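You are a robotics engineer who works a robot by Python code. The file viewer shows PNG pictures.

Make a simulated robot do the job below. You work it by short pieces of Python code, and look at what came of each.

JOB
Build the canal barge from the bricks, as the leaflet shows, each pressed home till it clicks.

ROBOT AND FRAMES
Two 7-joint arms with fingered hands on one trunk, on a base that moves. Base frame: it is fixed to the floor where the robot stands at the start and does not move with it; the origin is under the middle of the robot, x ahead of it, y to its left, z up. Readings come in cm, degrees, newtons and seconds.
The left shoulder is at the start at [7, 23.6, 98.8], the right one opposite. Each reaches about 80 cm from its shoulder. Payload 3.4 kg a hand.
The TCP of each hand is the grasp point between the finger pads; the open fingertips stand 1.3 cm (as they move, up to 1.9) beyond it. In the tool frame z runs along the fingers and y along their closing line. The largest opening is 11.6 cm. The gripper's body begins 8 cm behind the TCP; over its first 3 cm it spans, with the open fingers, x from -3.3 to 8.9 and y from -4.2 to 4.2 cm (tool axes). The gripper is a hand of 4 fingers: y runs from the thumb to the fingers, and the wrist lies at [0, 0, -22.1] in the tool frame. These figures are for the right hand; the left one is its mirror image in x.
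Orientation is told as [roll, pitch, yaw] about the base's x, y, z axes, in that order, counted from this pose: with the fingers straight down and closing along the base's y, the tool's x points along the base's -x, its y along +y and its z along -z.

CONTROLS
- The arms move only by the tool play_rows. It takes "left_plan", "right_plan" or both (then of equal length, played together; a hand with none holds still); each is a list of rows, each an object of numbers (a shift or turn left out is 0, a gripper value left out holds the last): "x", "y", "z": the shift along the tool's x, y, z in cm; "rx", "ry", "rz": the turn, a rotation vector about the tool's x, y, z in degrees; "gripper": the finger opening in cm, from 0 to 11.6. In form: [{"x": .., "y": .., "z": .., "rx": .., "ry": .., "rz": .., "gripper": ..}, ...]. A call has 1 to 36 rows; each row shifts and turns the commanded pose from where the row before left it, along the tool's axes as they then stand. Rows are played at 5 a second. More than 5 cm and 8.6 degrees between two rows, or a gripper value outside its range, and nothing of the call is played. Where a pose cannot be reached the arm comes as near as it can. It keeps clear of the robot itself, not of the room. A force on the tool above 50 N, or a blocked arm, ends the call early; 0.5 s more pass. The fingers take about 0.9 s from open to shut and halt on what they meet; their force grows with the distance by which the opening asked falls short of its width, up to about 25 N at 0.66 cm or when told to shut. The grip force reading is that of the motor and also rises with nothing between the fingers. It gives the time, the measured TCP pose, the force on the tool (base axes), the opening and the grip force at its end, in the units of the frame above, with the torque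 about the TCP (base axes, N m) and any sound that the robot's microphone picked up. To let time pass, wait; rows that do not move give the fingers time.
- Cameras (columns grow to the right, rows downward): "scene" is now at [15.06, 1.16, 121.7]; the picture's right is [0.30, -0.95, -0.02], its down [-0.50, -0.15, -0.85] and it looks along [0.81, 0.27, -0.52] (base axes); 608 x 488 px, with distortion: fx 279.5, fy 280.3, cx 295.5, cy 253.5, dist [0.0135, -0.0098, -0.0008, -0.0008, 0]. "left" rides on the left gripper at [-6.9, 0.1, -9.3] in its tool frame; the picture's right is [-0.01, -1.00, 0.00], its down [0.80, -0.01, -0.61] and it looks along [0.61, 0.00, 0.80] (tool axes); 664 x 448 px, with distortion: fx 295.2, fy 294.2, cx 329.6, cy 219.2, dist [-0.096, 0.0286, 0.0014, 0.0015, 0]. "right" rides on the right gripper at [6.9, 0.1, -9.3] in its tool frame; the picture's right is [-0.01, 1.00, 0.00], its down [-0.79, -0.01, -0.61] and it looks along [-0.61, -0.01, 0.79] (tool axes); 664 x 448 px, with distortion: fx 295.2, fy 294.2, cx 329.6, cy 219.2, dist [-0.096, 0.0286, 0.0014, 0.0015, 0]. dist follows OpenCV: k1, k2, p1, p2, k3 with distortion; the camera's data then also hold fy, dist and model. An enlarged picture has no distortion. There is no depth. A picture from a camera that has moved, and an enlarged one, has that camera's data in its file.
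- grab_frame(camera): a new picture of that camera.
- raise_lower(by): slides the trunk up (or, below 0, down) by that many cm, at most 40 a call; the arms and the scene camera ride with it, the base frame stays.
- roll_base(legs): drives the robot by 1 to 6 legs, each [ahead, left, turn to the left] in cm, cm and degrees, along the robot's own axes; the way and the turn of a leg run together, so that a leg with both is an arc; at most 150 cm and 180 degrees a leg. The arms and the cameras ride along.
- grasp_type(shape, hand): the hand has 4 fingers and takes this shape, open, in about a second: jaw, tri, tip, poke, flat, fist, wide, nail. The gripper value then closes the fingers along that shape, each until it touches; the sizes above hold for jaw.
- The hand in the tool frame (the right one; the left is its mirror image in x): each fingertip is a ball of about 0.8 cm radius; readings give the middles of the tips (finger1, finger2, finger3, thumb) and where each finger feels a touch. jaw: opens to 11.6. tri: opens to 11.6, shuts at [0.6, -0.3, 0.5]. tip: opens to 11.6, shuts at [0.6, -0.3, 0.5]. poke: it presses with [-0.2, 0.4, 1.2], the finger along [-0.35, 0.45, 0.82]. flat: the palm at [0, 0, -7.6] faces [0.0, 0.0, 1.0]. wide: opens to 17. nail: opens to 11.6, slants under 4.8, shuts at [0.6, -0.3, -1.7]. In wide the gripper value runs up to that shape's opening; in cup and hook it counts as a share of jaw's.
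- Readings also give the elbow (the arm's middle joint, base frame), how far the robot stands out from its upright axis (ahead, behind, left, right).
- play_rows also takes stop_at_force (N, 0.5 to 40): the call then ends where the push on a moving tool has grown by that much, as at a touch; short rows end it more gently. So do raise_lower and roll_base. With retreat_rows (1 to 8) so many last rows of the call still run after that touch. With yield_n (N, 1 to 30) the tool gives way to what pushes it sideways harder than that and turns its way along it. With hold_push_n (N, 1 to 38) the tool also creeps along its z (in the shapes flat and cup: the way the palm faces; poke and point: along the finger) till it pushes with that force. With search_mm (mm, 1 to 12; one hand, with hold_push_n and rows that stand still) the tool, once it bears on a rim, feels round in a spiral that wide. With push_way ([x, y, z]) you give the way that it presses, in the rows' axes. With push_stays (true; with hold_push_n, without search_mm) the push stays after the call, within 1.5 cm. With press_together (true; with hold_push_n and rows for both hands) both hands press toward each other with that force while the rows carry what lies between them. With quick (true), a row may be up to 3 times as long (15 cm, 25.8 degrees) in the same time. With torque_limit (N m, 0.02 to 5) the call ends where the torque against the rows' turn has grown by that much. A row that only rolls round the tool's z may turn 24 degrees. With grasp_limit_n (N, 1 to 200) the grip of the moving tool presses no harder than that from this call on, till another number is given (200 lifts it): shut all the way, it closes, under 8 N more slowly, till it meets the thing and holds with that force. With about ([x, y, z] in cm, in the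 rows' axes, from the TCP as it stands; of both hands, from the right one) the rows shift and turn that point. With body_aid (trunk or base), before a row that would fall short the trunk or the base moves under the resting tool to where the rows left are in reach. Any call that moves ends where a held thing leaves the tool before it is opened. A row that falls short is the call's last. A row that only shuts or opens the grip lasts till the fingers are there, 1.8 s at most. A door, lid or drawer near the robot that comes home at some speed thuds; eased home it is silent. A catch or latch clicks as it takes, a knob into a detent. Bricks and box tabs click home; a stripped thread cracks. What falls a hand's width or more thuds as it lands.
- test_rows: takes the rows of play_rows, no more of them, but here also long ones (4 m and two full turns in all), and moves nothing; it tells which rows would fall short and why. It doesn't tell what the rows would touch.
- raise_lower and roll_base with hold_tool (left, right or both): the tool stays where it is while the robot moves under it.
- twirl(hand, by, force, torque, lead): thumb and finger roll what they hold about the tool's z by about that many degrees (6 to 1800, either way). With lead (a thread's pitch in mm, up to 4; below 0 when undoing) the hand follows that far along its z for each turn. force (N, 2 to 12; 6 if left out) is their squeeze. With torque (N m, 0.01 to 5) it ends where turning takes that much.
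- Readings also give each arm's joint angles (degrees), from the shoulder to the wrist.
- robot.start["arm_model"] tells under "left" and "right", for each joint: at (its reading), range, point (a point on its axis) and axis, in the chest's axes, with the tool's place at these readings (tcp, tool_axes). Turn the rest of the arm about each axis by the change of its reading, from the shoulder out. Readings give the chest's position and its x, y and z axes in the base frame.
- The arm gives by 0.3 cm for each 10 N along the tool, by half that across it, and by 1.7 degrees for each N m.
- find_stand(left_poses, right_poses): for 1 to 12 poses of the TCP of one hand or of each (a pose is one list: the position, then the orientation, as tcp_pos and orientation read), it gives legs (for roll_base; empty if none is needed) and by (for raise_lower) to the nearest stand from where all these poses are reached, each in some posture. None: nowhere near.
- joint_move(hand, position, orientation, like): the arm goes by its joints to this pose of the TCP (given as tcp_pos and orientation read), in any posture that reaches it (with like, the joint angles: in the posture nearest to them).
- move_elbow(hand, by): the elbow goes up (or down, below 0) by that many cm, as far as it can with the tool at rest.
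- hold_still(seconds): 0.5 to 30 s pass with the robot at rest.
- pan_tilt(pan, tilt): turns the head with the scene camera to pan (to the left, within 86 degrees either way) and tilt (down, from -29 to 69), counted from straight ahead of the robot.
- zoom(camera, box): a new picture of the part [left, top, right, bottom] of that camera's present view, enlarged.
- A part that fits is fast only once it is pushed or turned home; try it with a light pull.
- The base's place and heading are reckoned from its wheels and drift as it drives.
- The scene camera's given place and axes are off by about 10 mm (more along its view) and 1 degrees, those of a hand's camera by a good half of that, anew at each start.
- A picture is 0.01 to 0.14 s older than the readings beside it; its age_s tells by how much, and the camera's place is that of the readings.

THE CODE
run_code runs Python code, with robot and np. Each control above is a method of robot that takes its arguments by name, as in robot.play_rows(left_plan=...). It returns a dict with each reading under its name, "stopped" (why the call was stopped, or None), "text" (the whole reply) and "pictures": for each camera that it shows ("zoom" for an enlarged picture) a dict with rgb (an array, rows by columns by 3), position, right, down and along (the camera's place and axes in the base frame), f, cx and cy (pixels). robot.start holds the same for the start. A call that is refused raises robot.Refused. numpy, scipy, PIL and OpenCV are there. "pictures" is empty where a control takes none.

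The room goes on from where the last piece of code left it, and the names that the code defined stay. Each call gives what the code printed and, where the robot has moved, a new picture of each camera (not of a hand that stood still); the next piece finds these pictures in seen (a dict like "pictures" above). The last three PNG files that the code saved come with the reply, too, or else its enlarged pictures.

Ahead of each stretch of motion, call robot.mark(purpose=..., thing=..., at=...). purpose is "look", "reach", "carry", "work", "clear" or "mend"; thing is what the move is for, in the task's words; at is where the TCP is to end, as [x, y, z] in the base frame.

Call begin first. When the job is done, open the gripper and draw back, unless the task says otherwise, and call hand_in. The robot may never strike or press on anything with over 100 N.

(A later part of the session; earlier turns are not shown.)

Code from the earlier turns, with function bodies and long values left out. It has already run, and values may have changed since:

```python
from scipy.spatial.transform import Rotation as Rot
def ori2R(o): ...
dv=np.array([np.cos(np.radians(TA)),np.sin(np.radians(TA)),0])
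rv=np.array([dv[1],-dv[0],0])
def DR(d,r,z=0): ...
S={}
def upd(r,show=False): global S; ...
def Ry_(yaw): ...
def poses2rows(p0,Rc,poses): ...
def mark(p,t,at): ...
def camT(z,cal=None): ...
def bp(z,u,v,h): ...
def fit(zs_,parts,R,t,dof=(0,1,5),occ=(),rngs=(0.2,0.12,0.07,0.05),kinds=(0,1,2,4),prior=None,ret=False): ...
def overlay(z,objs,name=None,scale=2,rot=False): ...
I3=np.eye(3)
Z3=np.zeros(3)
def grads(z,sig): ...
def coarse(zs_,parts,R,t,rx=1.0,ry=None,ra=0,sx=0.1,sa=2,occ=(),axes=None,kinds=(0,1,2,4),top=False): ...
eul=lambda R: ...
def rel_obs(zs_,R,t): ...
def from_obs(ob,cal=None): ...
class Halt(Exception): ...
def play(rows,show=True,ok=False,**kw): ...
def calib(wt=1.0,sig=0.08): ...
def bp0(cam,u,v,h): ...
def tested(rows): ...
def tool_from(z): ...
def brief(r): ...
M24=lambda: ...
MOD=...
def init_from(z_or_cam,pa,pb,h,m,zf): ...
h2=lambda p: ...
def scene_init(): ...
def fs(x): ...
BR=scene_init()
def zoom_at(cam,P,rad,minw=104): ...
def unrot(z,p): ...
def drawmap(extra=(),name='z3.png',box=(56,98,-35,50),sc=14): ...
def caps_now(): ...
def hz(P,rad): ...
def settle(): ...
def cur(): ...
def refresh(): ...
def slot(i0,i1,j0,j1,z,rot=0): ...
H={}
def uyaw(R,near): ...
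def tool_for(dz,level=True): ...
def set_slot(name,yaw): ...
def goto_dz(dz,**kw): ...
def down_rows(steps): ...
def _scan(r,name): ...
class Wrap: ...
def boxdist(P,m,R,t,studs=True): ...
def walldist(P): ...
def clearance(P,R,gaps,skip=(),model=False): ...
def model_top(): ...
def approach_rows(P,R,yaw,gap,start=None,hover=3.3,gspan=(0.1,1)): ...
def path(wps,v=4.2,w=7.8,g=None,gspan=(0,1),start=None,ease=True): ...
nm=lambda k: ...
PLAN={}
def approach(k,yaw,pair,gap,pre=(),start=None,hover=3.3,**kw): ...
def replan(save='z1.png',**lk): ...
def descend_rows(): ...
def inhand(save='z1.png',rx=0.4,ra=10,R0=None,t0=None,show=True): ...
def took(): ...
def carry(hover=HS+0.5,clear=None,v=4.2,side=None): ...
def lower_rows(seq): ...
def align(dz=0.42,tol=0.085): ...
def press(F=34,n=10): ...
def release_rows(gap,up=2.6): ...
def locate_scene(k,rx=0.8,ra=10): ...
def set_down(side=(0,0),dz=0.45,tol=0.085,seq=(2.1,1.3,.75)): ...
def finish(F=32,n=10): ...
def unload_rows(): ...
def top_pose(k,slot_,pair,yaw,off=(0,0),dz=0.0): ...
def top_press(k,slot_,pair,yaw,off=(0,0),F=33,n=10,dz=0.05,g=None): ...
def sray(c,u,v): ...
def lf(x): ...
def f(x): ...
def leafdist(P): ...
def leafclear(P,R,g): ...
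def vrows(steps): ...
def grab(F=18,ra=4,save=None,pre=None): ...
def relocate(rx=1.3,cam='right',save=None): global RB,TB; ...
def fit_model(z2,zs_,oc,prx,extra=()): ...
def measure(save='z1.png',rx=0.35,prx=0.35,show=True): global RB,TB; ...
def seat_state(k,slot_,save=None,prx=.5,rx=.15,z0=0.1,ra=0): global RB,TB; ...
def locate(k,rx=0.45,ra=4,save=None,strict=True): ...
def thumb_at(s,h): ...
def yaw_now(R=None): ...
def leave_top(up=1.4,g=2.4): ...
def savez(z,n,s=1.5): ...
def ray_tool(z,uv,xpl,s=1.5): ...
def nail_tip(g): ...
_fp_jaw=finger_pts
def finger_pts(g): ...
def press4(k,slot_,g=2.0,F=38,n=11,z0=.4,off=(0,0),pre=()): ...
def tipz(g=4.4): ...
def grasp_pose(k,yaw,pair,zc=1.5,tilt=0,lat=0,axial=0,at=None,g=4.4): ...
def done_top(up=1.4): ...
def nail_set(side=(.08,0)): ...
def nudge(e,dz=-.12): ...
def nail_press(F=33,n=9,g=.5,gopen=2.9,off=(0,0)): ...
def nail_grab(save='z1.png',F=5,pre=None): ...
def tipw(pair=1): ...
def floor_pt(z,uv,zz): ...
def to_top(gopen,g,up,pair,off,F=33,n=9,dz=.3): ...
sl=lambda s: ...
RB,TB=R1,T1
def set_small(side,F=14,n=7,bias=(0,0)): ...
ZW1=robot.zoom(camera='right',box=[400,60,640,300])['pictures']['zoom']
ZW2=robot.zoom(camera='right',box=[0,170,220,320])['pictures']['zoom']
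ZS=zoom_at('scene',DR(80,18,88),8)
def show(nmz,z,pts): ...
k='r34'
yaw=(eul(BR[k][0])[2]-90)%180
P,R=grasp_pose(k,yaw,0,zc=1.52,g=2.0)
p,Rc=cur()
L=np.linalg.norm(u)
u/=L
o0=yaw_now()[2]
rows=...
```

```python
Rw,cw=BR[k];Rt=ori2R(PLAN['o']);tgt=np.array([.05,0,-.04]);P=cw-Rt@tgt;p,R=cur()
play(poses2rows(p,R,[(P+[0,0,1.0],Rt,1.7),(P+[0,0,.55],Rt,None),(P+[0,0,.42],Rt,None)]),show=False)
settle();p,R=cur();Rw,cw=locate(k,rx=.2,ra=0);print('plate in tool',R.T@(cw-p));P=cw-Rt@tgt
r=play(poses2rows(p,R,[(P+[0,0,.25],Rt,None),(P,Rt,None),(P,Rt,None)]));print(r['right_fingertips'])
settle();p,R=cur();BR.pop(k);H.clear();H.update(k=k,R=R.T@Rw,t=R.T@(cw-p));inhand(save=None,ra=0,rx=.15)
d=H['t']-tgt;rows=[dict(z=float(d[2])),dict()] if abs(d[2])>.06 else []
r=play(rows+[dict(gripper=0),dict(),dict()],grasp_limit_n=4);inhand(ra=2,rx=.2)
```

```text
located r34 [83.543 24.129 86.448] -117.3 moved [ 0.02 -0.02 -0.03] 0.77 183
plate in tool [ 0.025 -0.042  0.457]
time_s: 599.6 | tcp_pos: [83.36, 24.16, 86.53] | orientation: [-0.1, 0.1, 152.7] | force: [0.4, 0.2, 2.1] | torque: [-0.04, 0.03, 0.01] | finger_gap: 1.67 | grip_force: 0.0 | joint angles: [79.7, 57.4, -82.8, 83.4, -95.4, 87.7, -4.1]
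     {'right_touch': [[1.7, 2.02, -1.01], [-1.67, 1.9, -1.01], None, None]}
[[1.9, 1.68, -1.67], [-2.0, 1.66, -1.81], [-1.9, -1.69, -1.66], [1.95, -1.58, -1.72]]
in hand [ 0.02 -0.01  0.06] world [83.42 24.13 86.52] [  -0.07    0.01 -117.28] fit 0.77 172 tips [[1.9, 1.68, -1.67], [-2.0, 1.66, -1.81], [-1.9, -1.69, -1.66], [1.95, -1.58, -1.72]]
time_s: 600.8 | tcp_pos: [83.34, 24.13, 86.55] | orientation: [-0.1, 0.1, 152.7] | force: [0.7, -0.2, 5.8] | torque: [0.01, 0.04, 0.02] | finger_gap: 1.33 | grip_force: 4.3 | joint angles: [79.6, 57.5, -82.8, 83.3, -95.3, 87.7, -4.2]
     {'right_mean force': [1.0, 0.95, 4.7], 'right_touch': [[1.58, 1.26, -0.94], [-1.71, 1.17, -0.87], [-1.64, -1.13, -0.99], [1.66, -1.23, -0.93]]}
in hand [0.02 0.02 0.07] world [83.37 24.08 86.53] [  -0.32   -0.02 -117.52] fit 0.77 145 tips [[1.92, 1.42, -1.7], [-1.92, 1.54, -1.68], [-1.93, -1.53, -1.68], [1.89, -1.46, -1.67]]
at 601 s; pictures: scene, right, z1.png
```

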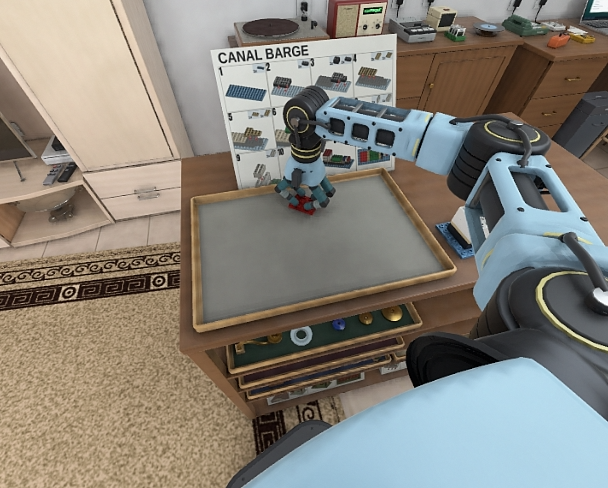

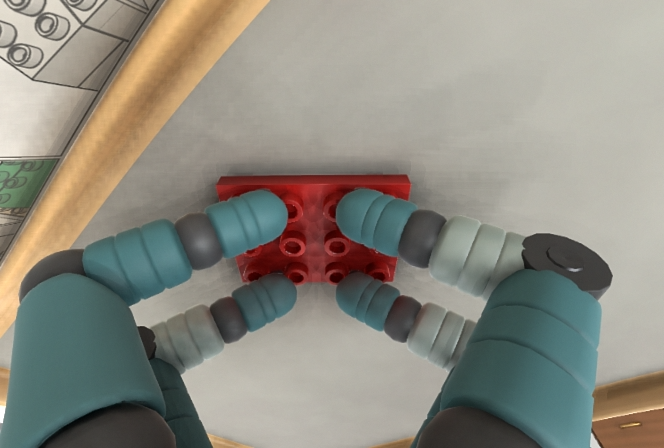

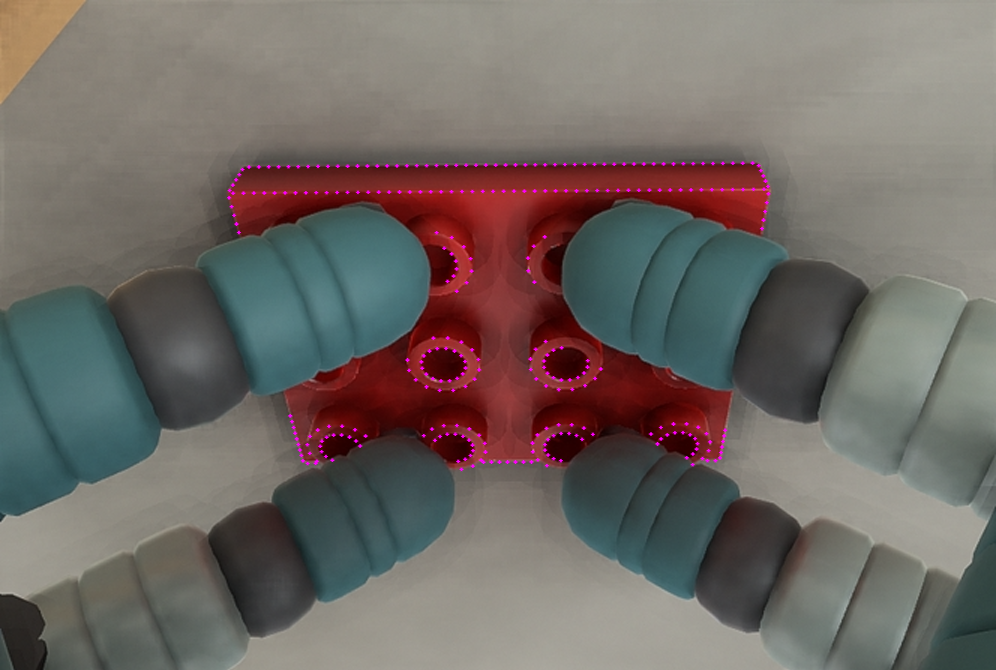

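```python
th_=26.6
def plate_wp(d_,r_,z_,yaw,tilt):
    Rt=Ry_(yaw)@Rot.from_euler('y',tilt,degrees=True).as_matrix();return DR(d_,r_,z_)-Rt@H['t'],uyaw(Rt,yaw)
p,R=cur();c0=p+R@H['t'];d0,r0=c0@dv,c0@rv;y0=yaw_now()[2]
wps=[plate_wp(d0,r0+.15,87.1,y0,0),plate_wp(86,0,87.2,140,0),plate_wp(84.6,8,87.3,116,8),plate_wp(84,13.2,87.75,104,22),plate_wp(84,16.3,87.9,103,th_),plate_wp(84,17.0,87.64,103,th_)]
rows=path(wps,v=4.0);pp,Rc=p.copy(),R.copy()
for r_ in rows:
    pp=pp+Rc@[r_['x'],r_['y'],r_['z']];Rc=Rc@Rot.from_rotvec([r_['rx'],r_['ry'],r_['rz']],degrees=True).as_matrix()
    Q=np.array([pp+Rc@(H['t']+[a,b,0]) for a in(-2.4,2.4) for b in(-3.2,3.2)]);print(np.round(Q@rv,1),Q[:,2].round(2))
tested(rows);mark('carry',nm('r34'),wps[-1][0])
try: play(rows)
except Halt as ex: print('HALT',ex)
settle();savez(zoom_at('scene',DR(84,17,87.5),5),'z2.png')
try: inhand(ra=2,rx=.3)
except Halt as ex: print(ex)
```

```text
[-7.2 -2.5 -3.9  0.8] [87.16 87.16 87.16 87.16]
[-4.7 -0.7 -1.   3. ] [87.19 87.19 87.19 87.19]
[-2.2  1.2  1.9  5.3] [87.2  87.2  87.24 87.24]
[0.3 3.  4.6 7.4] [87.15 87.15 87.33 87.33]
[2.7 4.8 7.3 9.3] [87.06 87.06 87.47 87.47]
[ 5.3  6.7  9.9 11.3] [86.95 86.95 87.66 87.66]
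[ 7.4  8.1 12.  12.8] [86.9 86.9 88.  88. ]
[ 9.5  9.8 14.1 14.3] [86.87 86.87 88.43 88.43]
[13.  13.  17.3 17.4] [86.83 86.83 88.91 88.91]
[14.9 14.9 19.1 19.1] [86.57 86.57 88.71 88.71]
time_s: 603.4 | tcp_pos: [85.74, 2.58, 87.63] | orientation: [-0.3, 26.3, 103.1] | force: [-2.8, 0.8, 4.6] | torque: [0.09, 0.02, -0.01] | finger_gap: 1.34 | grip_force: 3.7 | joint angles: [77.7, 76.2, -84.7, 90.6, -114.9, 98.0, 34.1]
     {'right_touch': [[1.64, 1.28, -0.75], [-1.7, 1.31, -1.0], [-1.77, -1.18, -0.92], [1.51, -1.17, -0.9]]}
in hand [-0.01  0.05  0.09] world [85.64  2.61 87.57] [  24.94   -0.06 -167.61] fit 0.78 142 tips [[1.92, 1.42, -1.7], [-1.96, 1.44, -1.81], [-1.93, -1.53, -1.68], [1.89, -1.46, -1.67]]
at 603 s; pictures: scene, right, z2.png, z1.png
```

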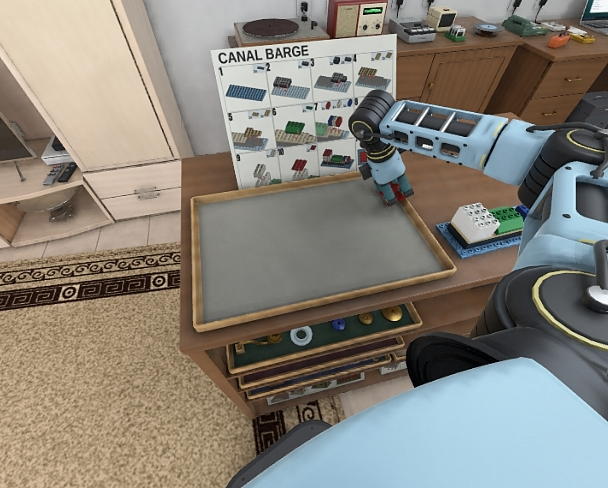

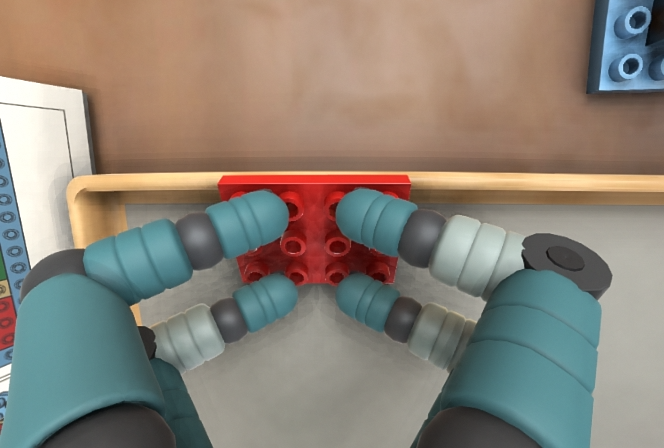

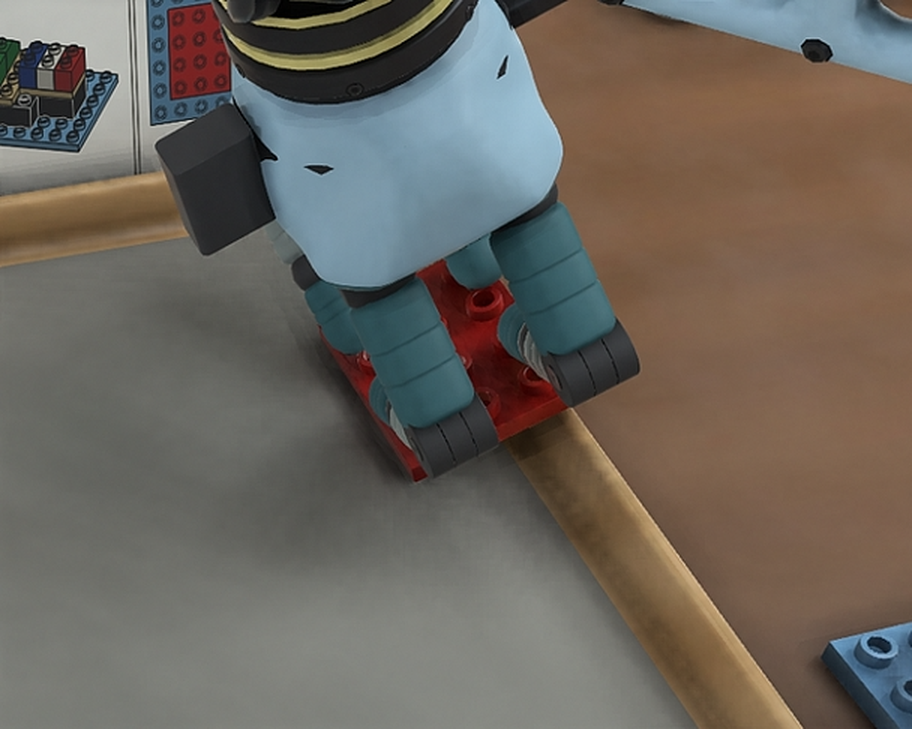

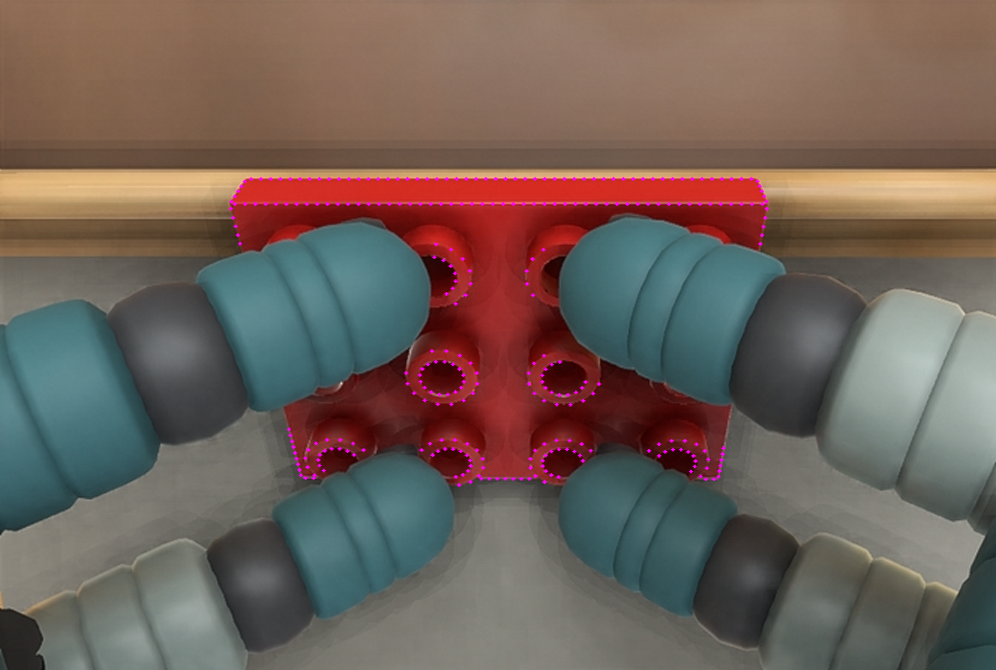

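```python
p,R=cur()
th=p+R@H['t']
z=hz(th,5.0); savez(z,'z1.png')
z=zoom_at('scene',th,7); savez(z,'z2.png')
f=robot.grab_frame(camera='scene')
from PIL import Image
Image.fromarray(f['pictures']['scene']['rgb']).resize((1216,976)).save('z3.png')
print(MOD['r34'].keys(), MOD['r34']['n'], MOD['r34']['h'])
print(S.keys())
```

```text
dict_keys(['n', 'h']) (4, 3) 0.64
dict_keys(['stopped', 'text', 'time_s', 'left_tcp_pos', 'left_orientation', 'left_contact_force', 'left_wrist_torque', 'left_finger_gap', 'left_grip_force', 'left_shape', 'left_fingertips', 'left_joint angles', 'left_elbow', 'right_tcp_pos', 'right_orientation', 'right_contact_force', 'right_wrist_torque', 'right_finger_gap', 'right_grip_force', 'right_shape', 'right_fingertips', 'right_touch', 'right_joint angles', 'right_elbow', "right joints allow a turn about the tool's z of", 'trunk travel left (down, up)', 'robot x, y, heading', 'stands out', 'chest position', 'chest axes', 'head pan, tilt', 'pictures', 'camnow', '_pose'])
at 603 s; pictures: z1.png, z2.png, z3.png
```

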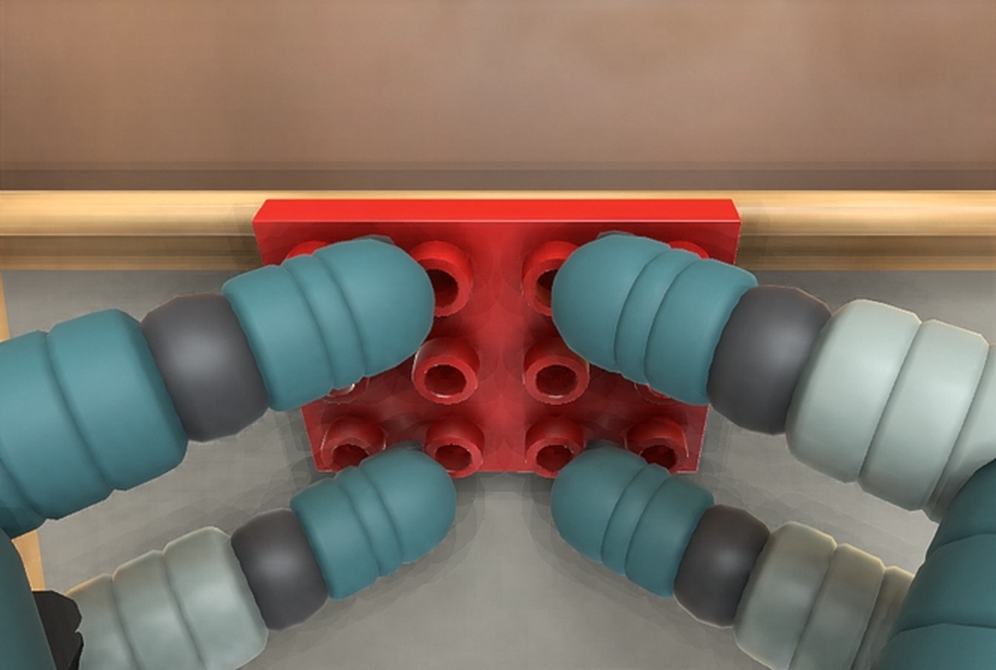

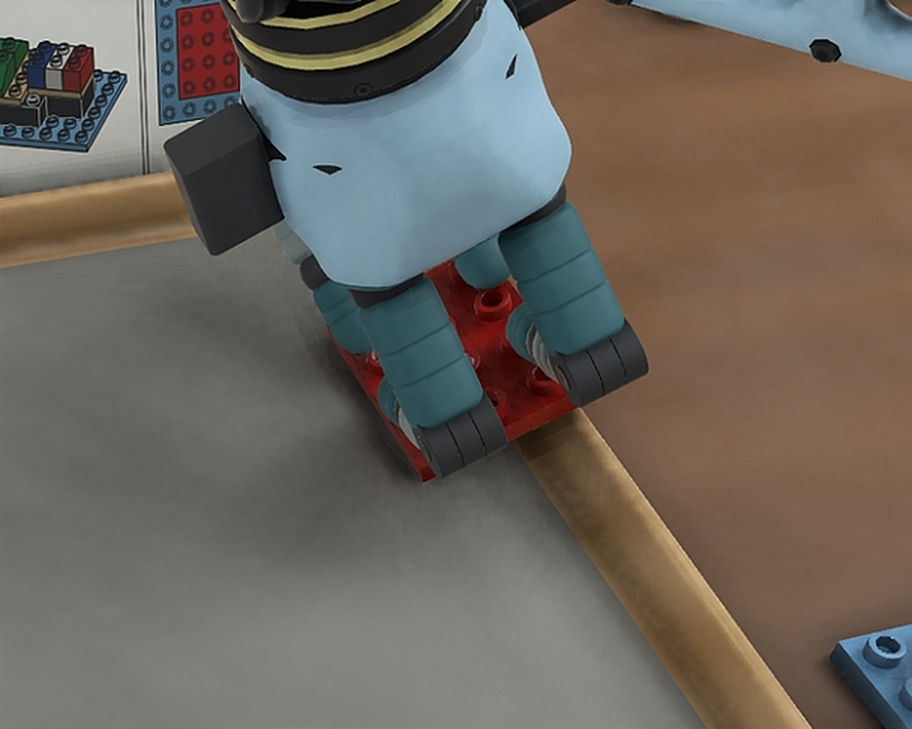

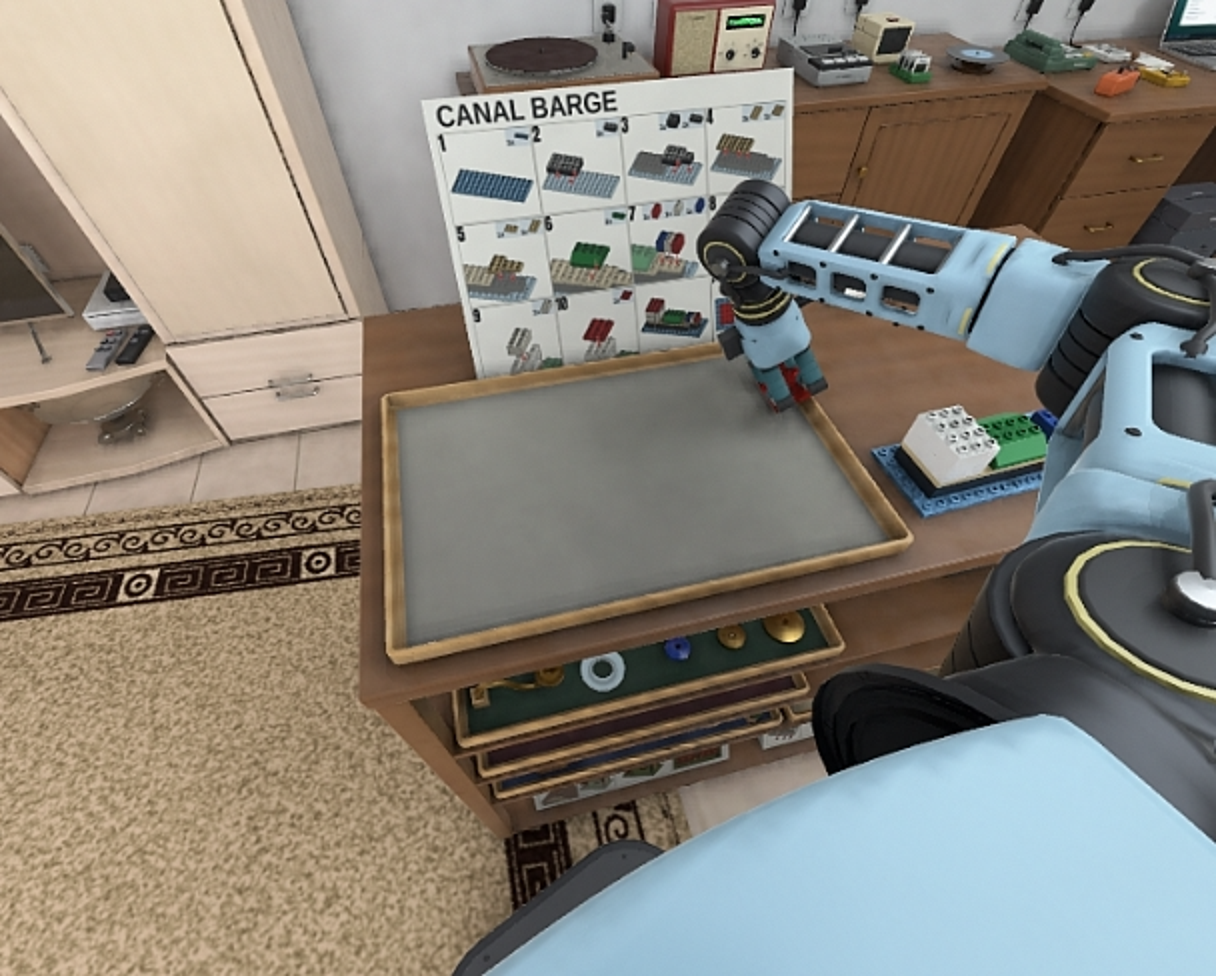

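```python
p,R=cur();Rh,th=R@H['R'],p+R@H['t']
for sx in(-1,1):
    for sy in(-1,1):
        c=th+Rh@np.array([sx*3.2,sy*2.4,0]);print(sx,sy,round(dv@c,2) if len(dv)==3 else round(dv@c[:2],2),round(rv@c,2) if len(rv)==3 else round(rv@c[:2],2),round(c[2],2))
print(S['right_contact_force'],S['right_finger_gap'],S['right_fingertips'],S['right_touch'])
```

```text
-1 -1 87.25 14.58 86.56
-1 1 87.21 18.93 88.58
1 -1 80.86 14.51 86.56
1 1 80.81 18.87 88.59
[-2.8, 0.8, 4.6] 1.34 [[1.92, 1.42, -1.7], [-1.96, 1.44, -1.81], [-1.93, -1.53, -1.68], [1.89, -1.46, -1.67]] [[1.64, 1.28, -0.75], [-1.7, 1.31, -1.0], [-1.77, -1.18, -0.92], [1.51, -1.17, -0.9]]
at 603 s; pictures: none, as the robot has not moved
```

```python
p,R=cur();Rh,th=R@H['R'],p+R@H['t']
rv3=np.r_[rv[:2],0]
p1=p+rv3*0.22+[0,0,0.08]
pre=p1+R@np.array([1.9,0,-3.7])
mark('clear','red roof plate',pre)
rows=poses2rows(p,R,[(p1,R,None),(p1,R,1.9),(p1+R@[0,0,-.35],R,None),(p1+R@[0,0,-1.1],R,None),(p1+R@[0.5,0,-2.2],R,None),(p1+R@[1.4,0,-3.2],R,None),(pre,R,None)])
BR['r34']=(Rh,th+rv3*0.22);Hold=dict(H);H.clear()
play(rows)
settle();z=hz(th,5.0);savez(z,'z1.png');savez(zoom_at('scene',th,7),'z2.png')
```

```text
time_s: 605.9 | tcp_pos: [85.79, 2.2, 91.64] | orientation: [-0.1, 26.5, 103.0] | force: [0.3, -1.1, 0.4] | torque: [0.01, 0.0, -0.01] | finger_gap: 1.88 | grip_force: 0.1 | joint angles: [81.1, 77.3, -81.8, 91.7, -114.5, 103.8, 31.5]
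at 606 s; pictures: scene, right, z1.png, z2.png
```

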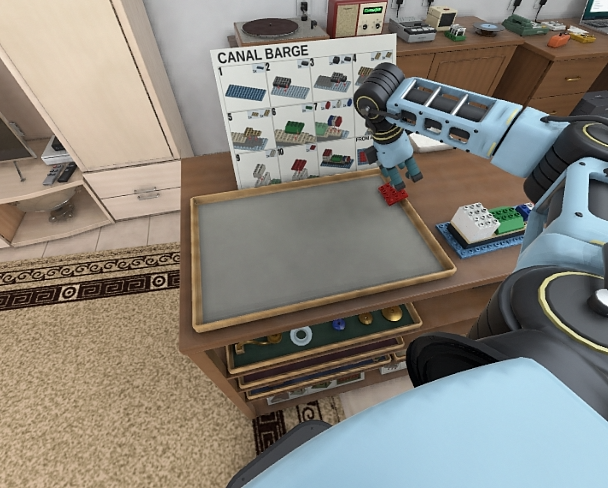

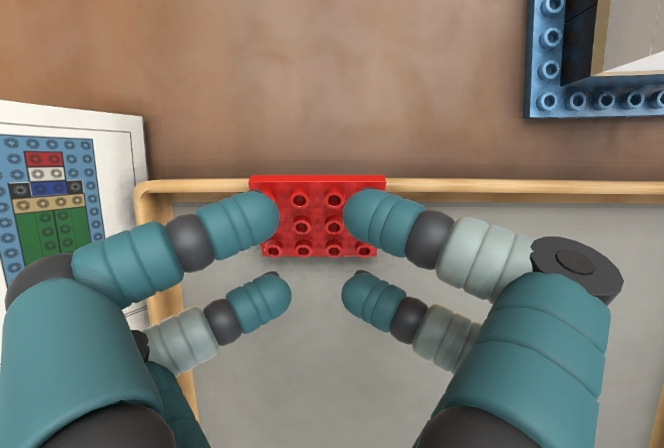

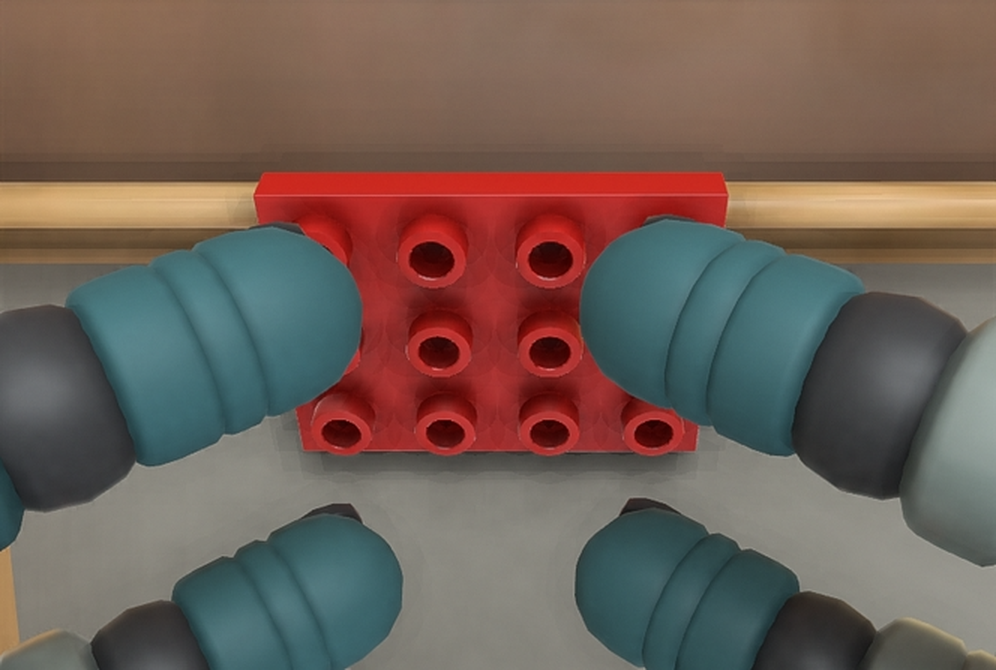

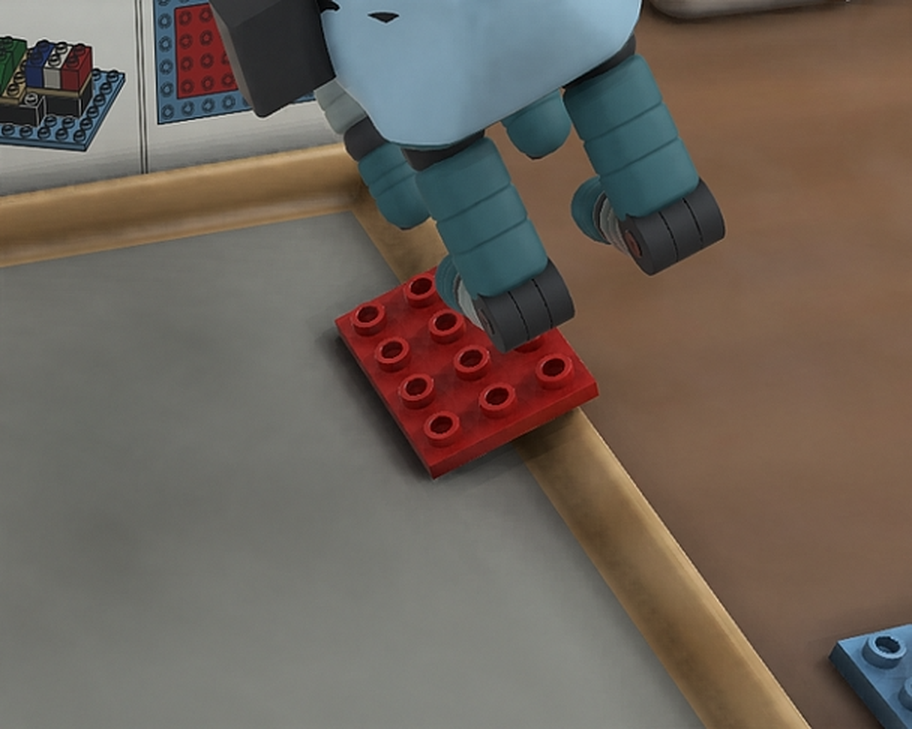

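```python
p,R=cur()
q,rad=_fp_jaw(11.6);W=q@R.T+p
print('leaf',float((leafdist(W)-rad).min()),'wall',float((walldist(W)-rad).min()),'plate',float((boxdist(W,MOD['r34'],*BR['r34'])-rad).min()))
assert (leafdist(W)-rad).min()>1 and (walldist(W)-rad).min()>.7
Rh,th=BR['r34']
mark('reach','red roof plate',th+Rh@[0,0,.32]-R@np.array([-1.9,0,.48]))
brief(upd(robot.grasp_type(shape='jaw',hand='right')))
settle();m=MOD['r34'];P_=[(m,I3,Z3)]
z=hz(th+[0,0,.5],4.6)
Ra,ta,s1=coarse([z],P_,Rh,th,.35,ra=3,sa=1.5,sx=.07)
Ra,ta,i1=fit([z],P_,Ra,ta,dof=range(6),rngs=(0.15,0.1,0.07,0.05))
print(ta.round(2),eul(Ra),i1['inl'],i1['n'],'was',th.round(2),eul(Rh))
for sx in(-1,1):
    for sy in(-1,1):
        c=ta+Ra@np.array([sx*3.2,sy*2.4,0]);print(sx,sy,round(dv@c,2),round(rv@c,2),round(c[2],2))
overlay(z,[(m,Ra,ta)],'z1.png',scale=1.5)
p,R=cur();print('in tool',(R.T@(ta-p)).round(2),(R.T@Ra).round(3))
```

```text
leaf 4.336389986736218 wall 2.4703059139957935 plate 3.3034394695958245
time_s: 606.8 | tcp_pos: [85.78, 2.21, 91.63] | orientation: [-0.2, 26.7, 103.0] | force: [-0.5, 0.1, 0.7] | torque: [-0.02, 0.0, -0.04] | finger_gap: 11.46 | grip_force: 0.3 | joint angles: [81.1, 77.3, -81.8, 91.7, -114.5, 103.9, 31.5]
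[85.83  2.23 87.55] [  26.74   -0.06 -167.6 ] 0.86 359 was [85.69  2.39 87.57] [  24.94   -0.06 -167.61]
-1 -1 87.36 15.03 86.46
-1 1 87.31 19.32 88.62
1 -1 80.96 14.96 86.47
1 1 80.91 19.25 88.63
in tool [-1.9  -0.04  3.59] [[-0.009  1.    -0.001]
 [ 1.     0.009 -0.007]
 [-0.007 -0.001 -1.   ]]
at 607 s; pictures: scene, right, z1.png
```

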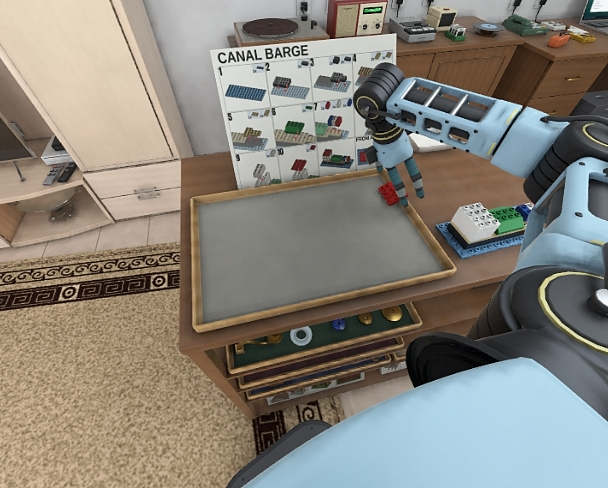

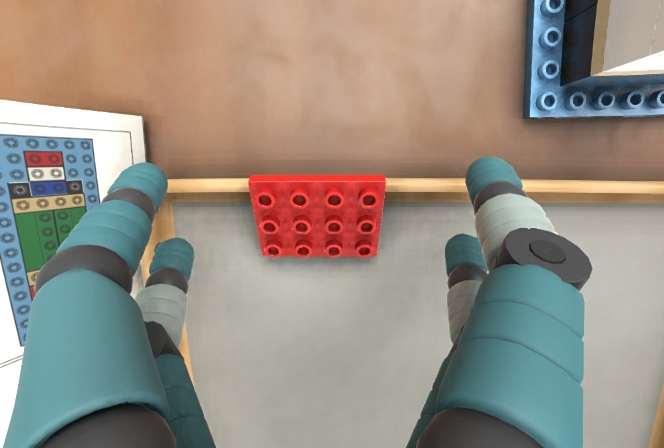

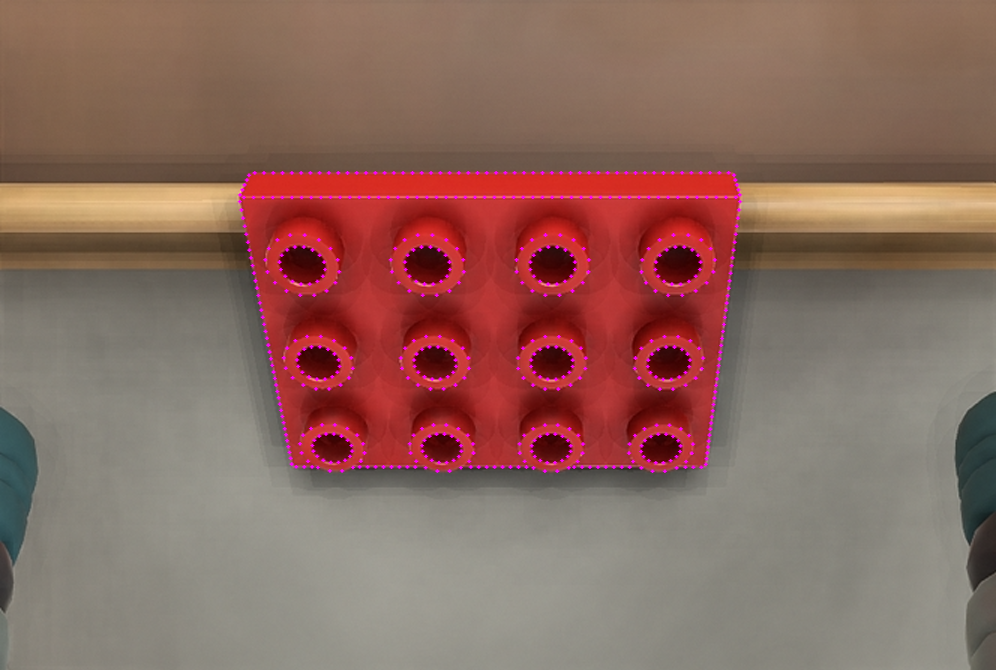

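```python
BR['r34']=(Ra,ta);p,R=cur()
print('tipz',tipz(6.4),tipz(7.4))
C=ta+Ra@[0,0,.30];P=C-R@np.array([-1.9,0,tipz(6.4)])
print(P.round(2),(R.T@(P-p)).round(2),clearance(P,R,[7.6,6.4],skip=('r34',)))
mark('reach','red roof plate',P)
rows=poses2rows(p,R,[(p+(P-p)*.3,R,9.0),(p+(P-p)*.65,R,7.6),(p+(P-p)*.9,R,None),(P,R,None)])
play(rows,grasp_limit_n=18)
settle();p,R=cur()
z=hz(ta+[0,0,.5],4.8)
Rb,tb,i1=fit([z],P_,Ra,ta,dof=range(6),rngs=(0.15,0.1,0.07,0.05))
print('in tool',(R.T@(tb-p)).round(2),i1['inl'],S['right_fingertips'])
overlay(z,[(m,Rb,tb)],'z1.png',scale=1.5);savez(zoom_at('scene',th,7),'z2.png')
```

```text
tipz 0.48 0.48
[86.14  0.91 89.1 ] [ 0.   -0.04  2.81] {'wall': 0.29, 'r34': 0.63}
time_s: 608.2 | tcp_pos: [86.03, 0.91, 89.1] | orientation: [-0.2, 26.7, 103.0] | force: [-0.5, 0.4, -0.6] | torque: [0.0, -0.03, 0.01] | finger_gap: 7.54 | grip_force: 0.1 | joint angles: [78.3, 78.0, -83.0, 90.3, -115.2, 99.4, 31.1]
in tool [-1.93  0.05  0.73] 0.86 [[1.92, 4.55, 0.43], [-1.86, 4.59, 0.51], [-1.89, -4.54, 0.36], [1.95, -4.57, 0.46]]
at 608 s; pictures: scene, right, z1.png, z2.png
```

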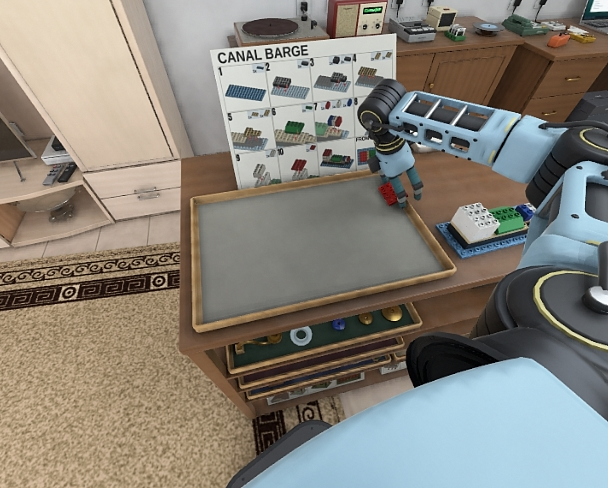

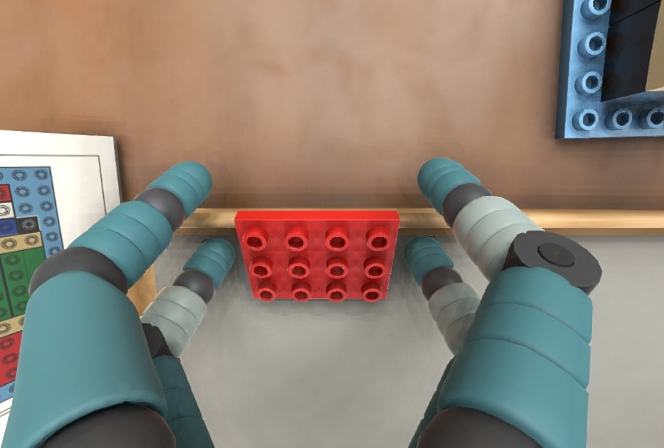

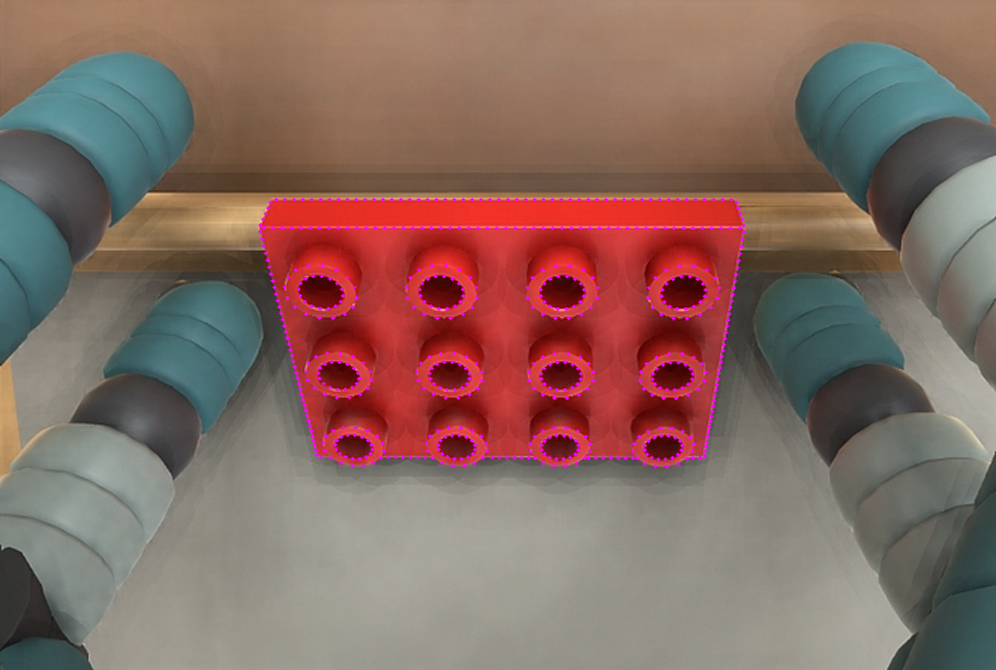

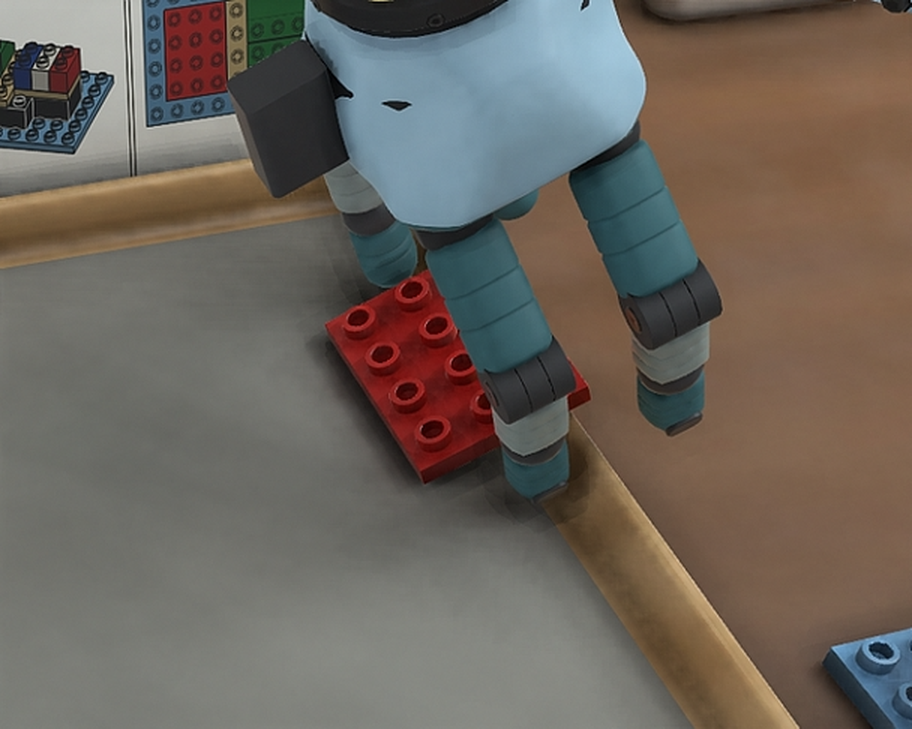

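```python
p,R=cur();BR.pop('r34');H.clear();H.update(k='r34',R=R.T@Rb,t=R.T@(tb-p))
rows=[dict(gripper=6.7),dict(gripper=0),dict()]
rows+=poses2rows(p,R,[(p+[0,0,h],R,None) for h in(.12,.32,.6)])
play(rows,grasp_limit_n=18)
print(S['right_touch'])
inhand(save='z1.png',rx=.3,ra=3);print(H['R'].round(3))
savez(zoom_at('scene',th,7),'z2.png')
```

```text
time_s: 614.8 | tcp_pos: [86.02, 1.02, 89.67] | orientation: [-0.3, 26.5, 102.9] | force: [-0.1, 0.2, -0.8] | torque: [0.0, -0.02, -0.02] | finger_gap: 4.15 | grip_force: 17.8 | joint angles: [78.8, 78.1, -82.6, 90.4, -115.1, 100.2, 30.8]
     {'right_touch': [None, [-1.88, 3.22, 0.38], [-1.97, -3.12, 0.51], None]}
[None, [-1.88, 3.22, 0.38], [-1.97, -3.12, 0.51], None]
in hand [-1.94  0.09  0.7 ] world [85.79  2.4  88.2 ] [  26.93   -0.23 -167.54] fit 0.85 299 tips [[1.88, 1.1, -0.04], [-1.88, 3.71, 0.52], [-1.86, -3.67, 0.52], [1.96, -2.12, 0.24]]
[[-0.007  1.    -0.006]
 [ 1.     0.007 -0.011]
 [-0.011 -0.006 -1.   ]]
at 618 s; pictures: scene, right, z1.png, z2.png
```

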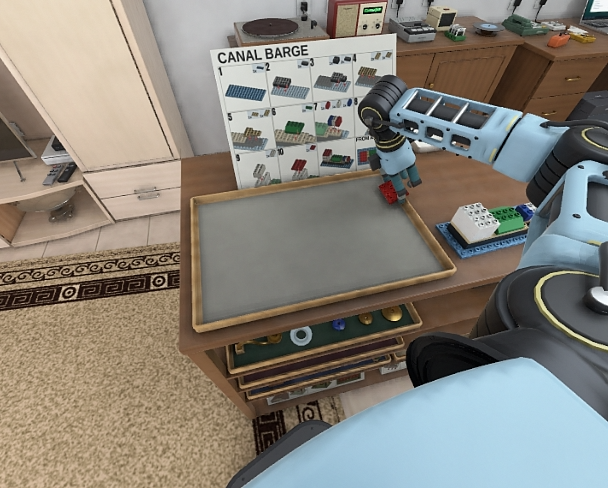

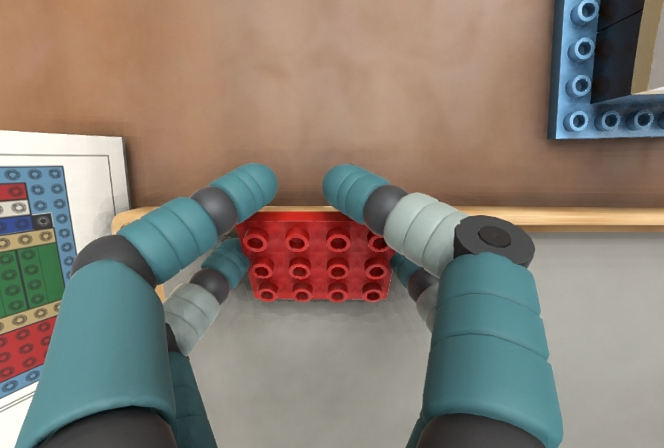

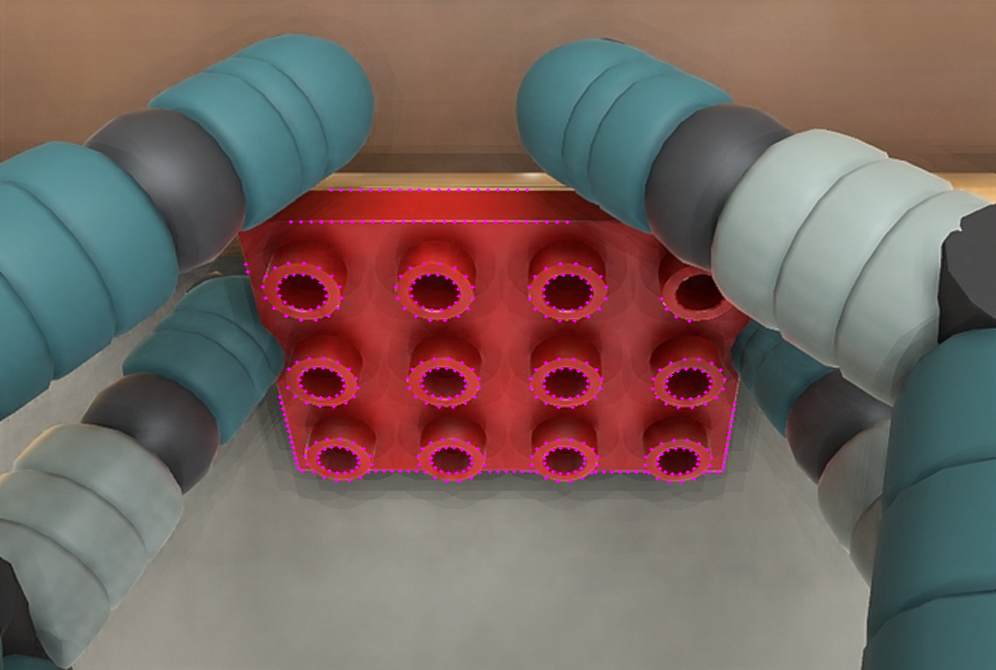

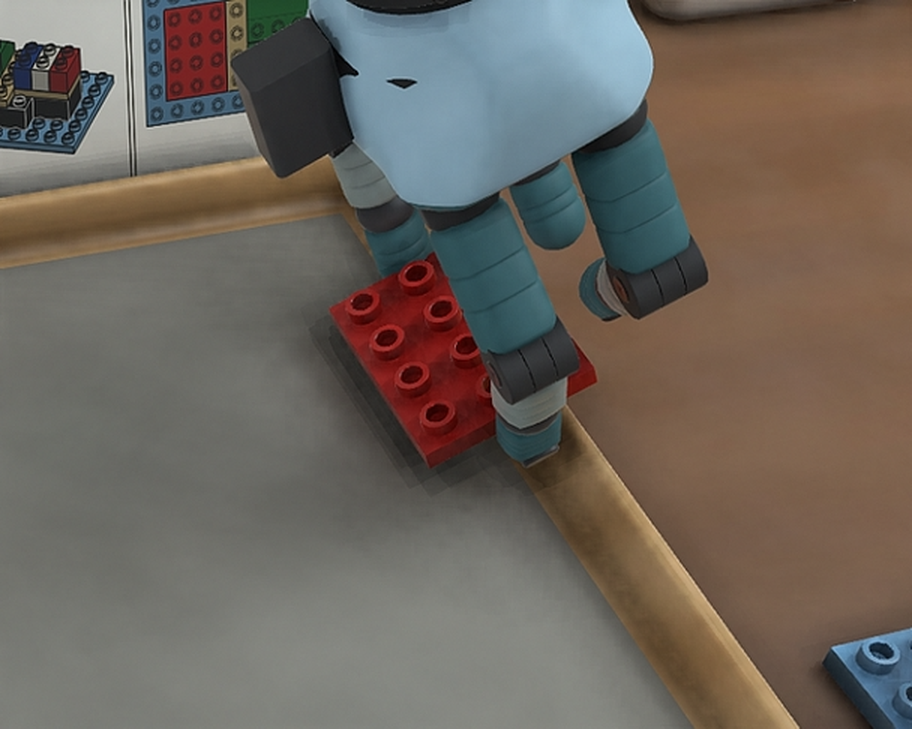

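```python
set_slot('ROOF',106)
print(H['yaw'],tool_for(1.5),model_top(),TB.round(2),eul(RB))
carry(hover=1.5,v=3.6)
inhand(save=None,rx=.3,ra=3)
relocate(.8)
e,er=measure('z1.png',rx=.2,prx=.3)
savez(zoom_at('scene',TB+RB@H['slot'][1],7),'z2.png')
```

```text
105.18819716842279 (array([ 72.864, -12.127,  95.223]), array([ -0.652,   0.226, 105.188])) 93.36000000000001 [ 74.14 -17.32  86.04] [  0.04  -0.56 -75.23]
time_s: 621.5 | tcp_pos: [72.76, -12.23, 95.36] | orientation: [-0.5, 0.2, 105.4] | force: [-0.5, 0.3, -0.6] | torque: [-0.01, 0.0, 0.01] | finger_gap: 4.15 | grip_force: 17.7 | joint angles: [94.1, 120.3, -83.9, 105.2, -89.6, 99.2, 2.4]
     {'right_touch': [None, [-1.93, 3.25, 0.33], [-1.89, -3.1, 0.54], None]}
in hand [-1.93  0.08  0.71] world [ 72.32 -10.29  94.71] [   0.53   -0.16 -164.87] fit 0.81 291 tips [[1.88, 1.1, -0.04], [-1.88, 3.71, 0.52], [-1.86, -3.67, 0.52], [1.96, -2.12, 0.24]]
plate by right [ 74.08 -17.23  85.99] [  0.09  -0.11 -75.11] moved [-0.06  0.09 -0.05] 0.7 0.76 220
in hand [-1.94  0.1   0.71] fit 0.83 294 | plate [ 74.08 -17.23  85.97] [  0.06  -0.09 -75.1 ] fit 0.72 228
  brick vs slot: shift [0.052 0.078 1.705] turn [-0.17 -0.47  0.18]
at 630 s; pictures: scene, right, left, z1.png, z2.png
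```

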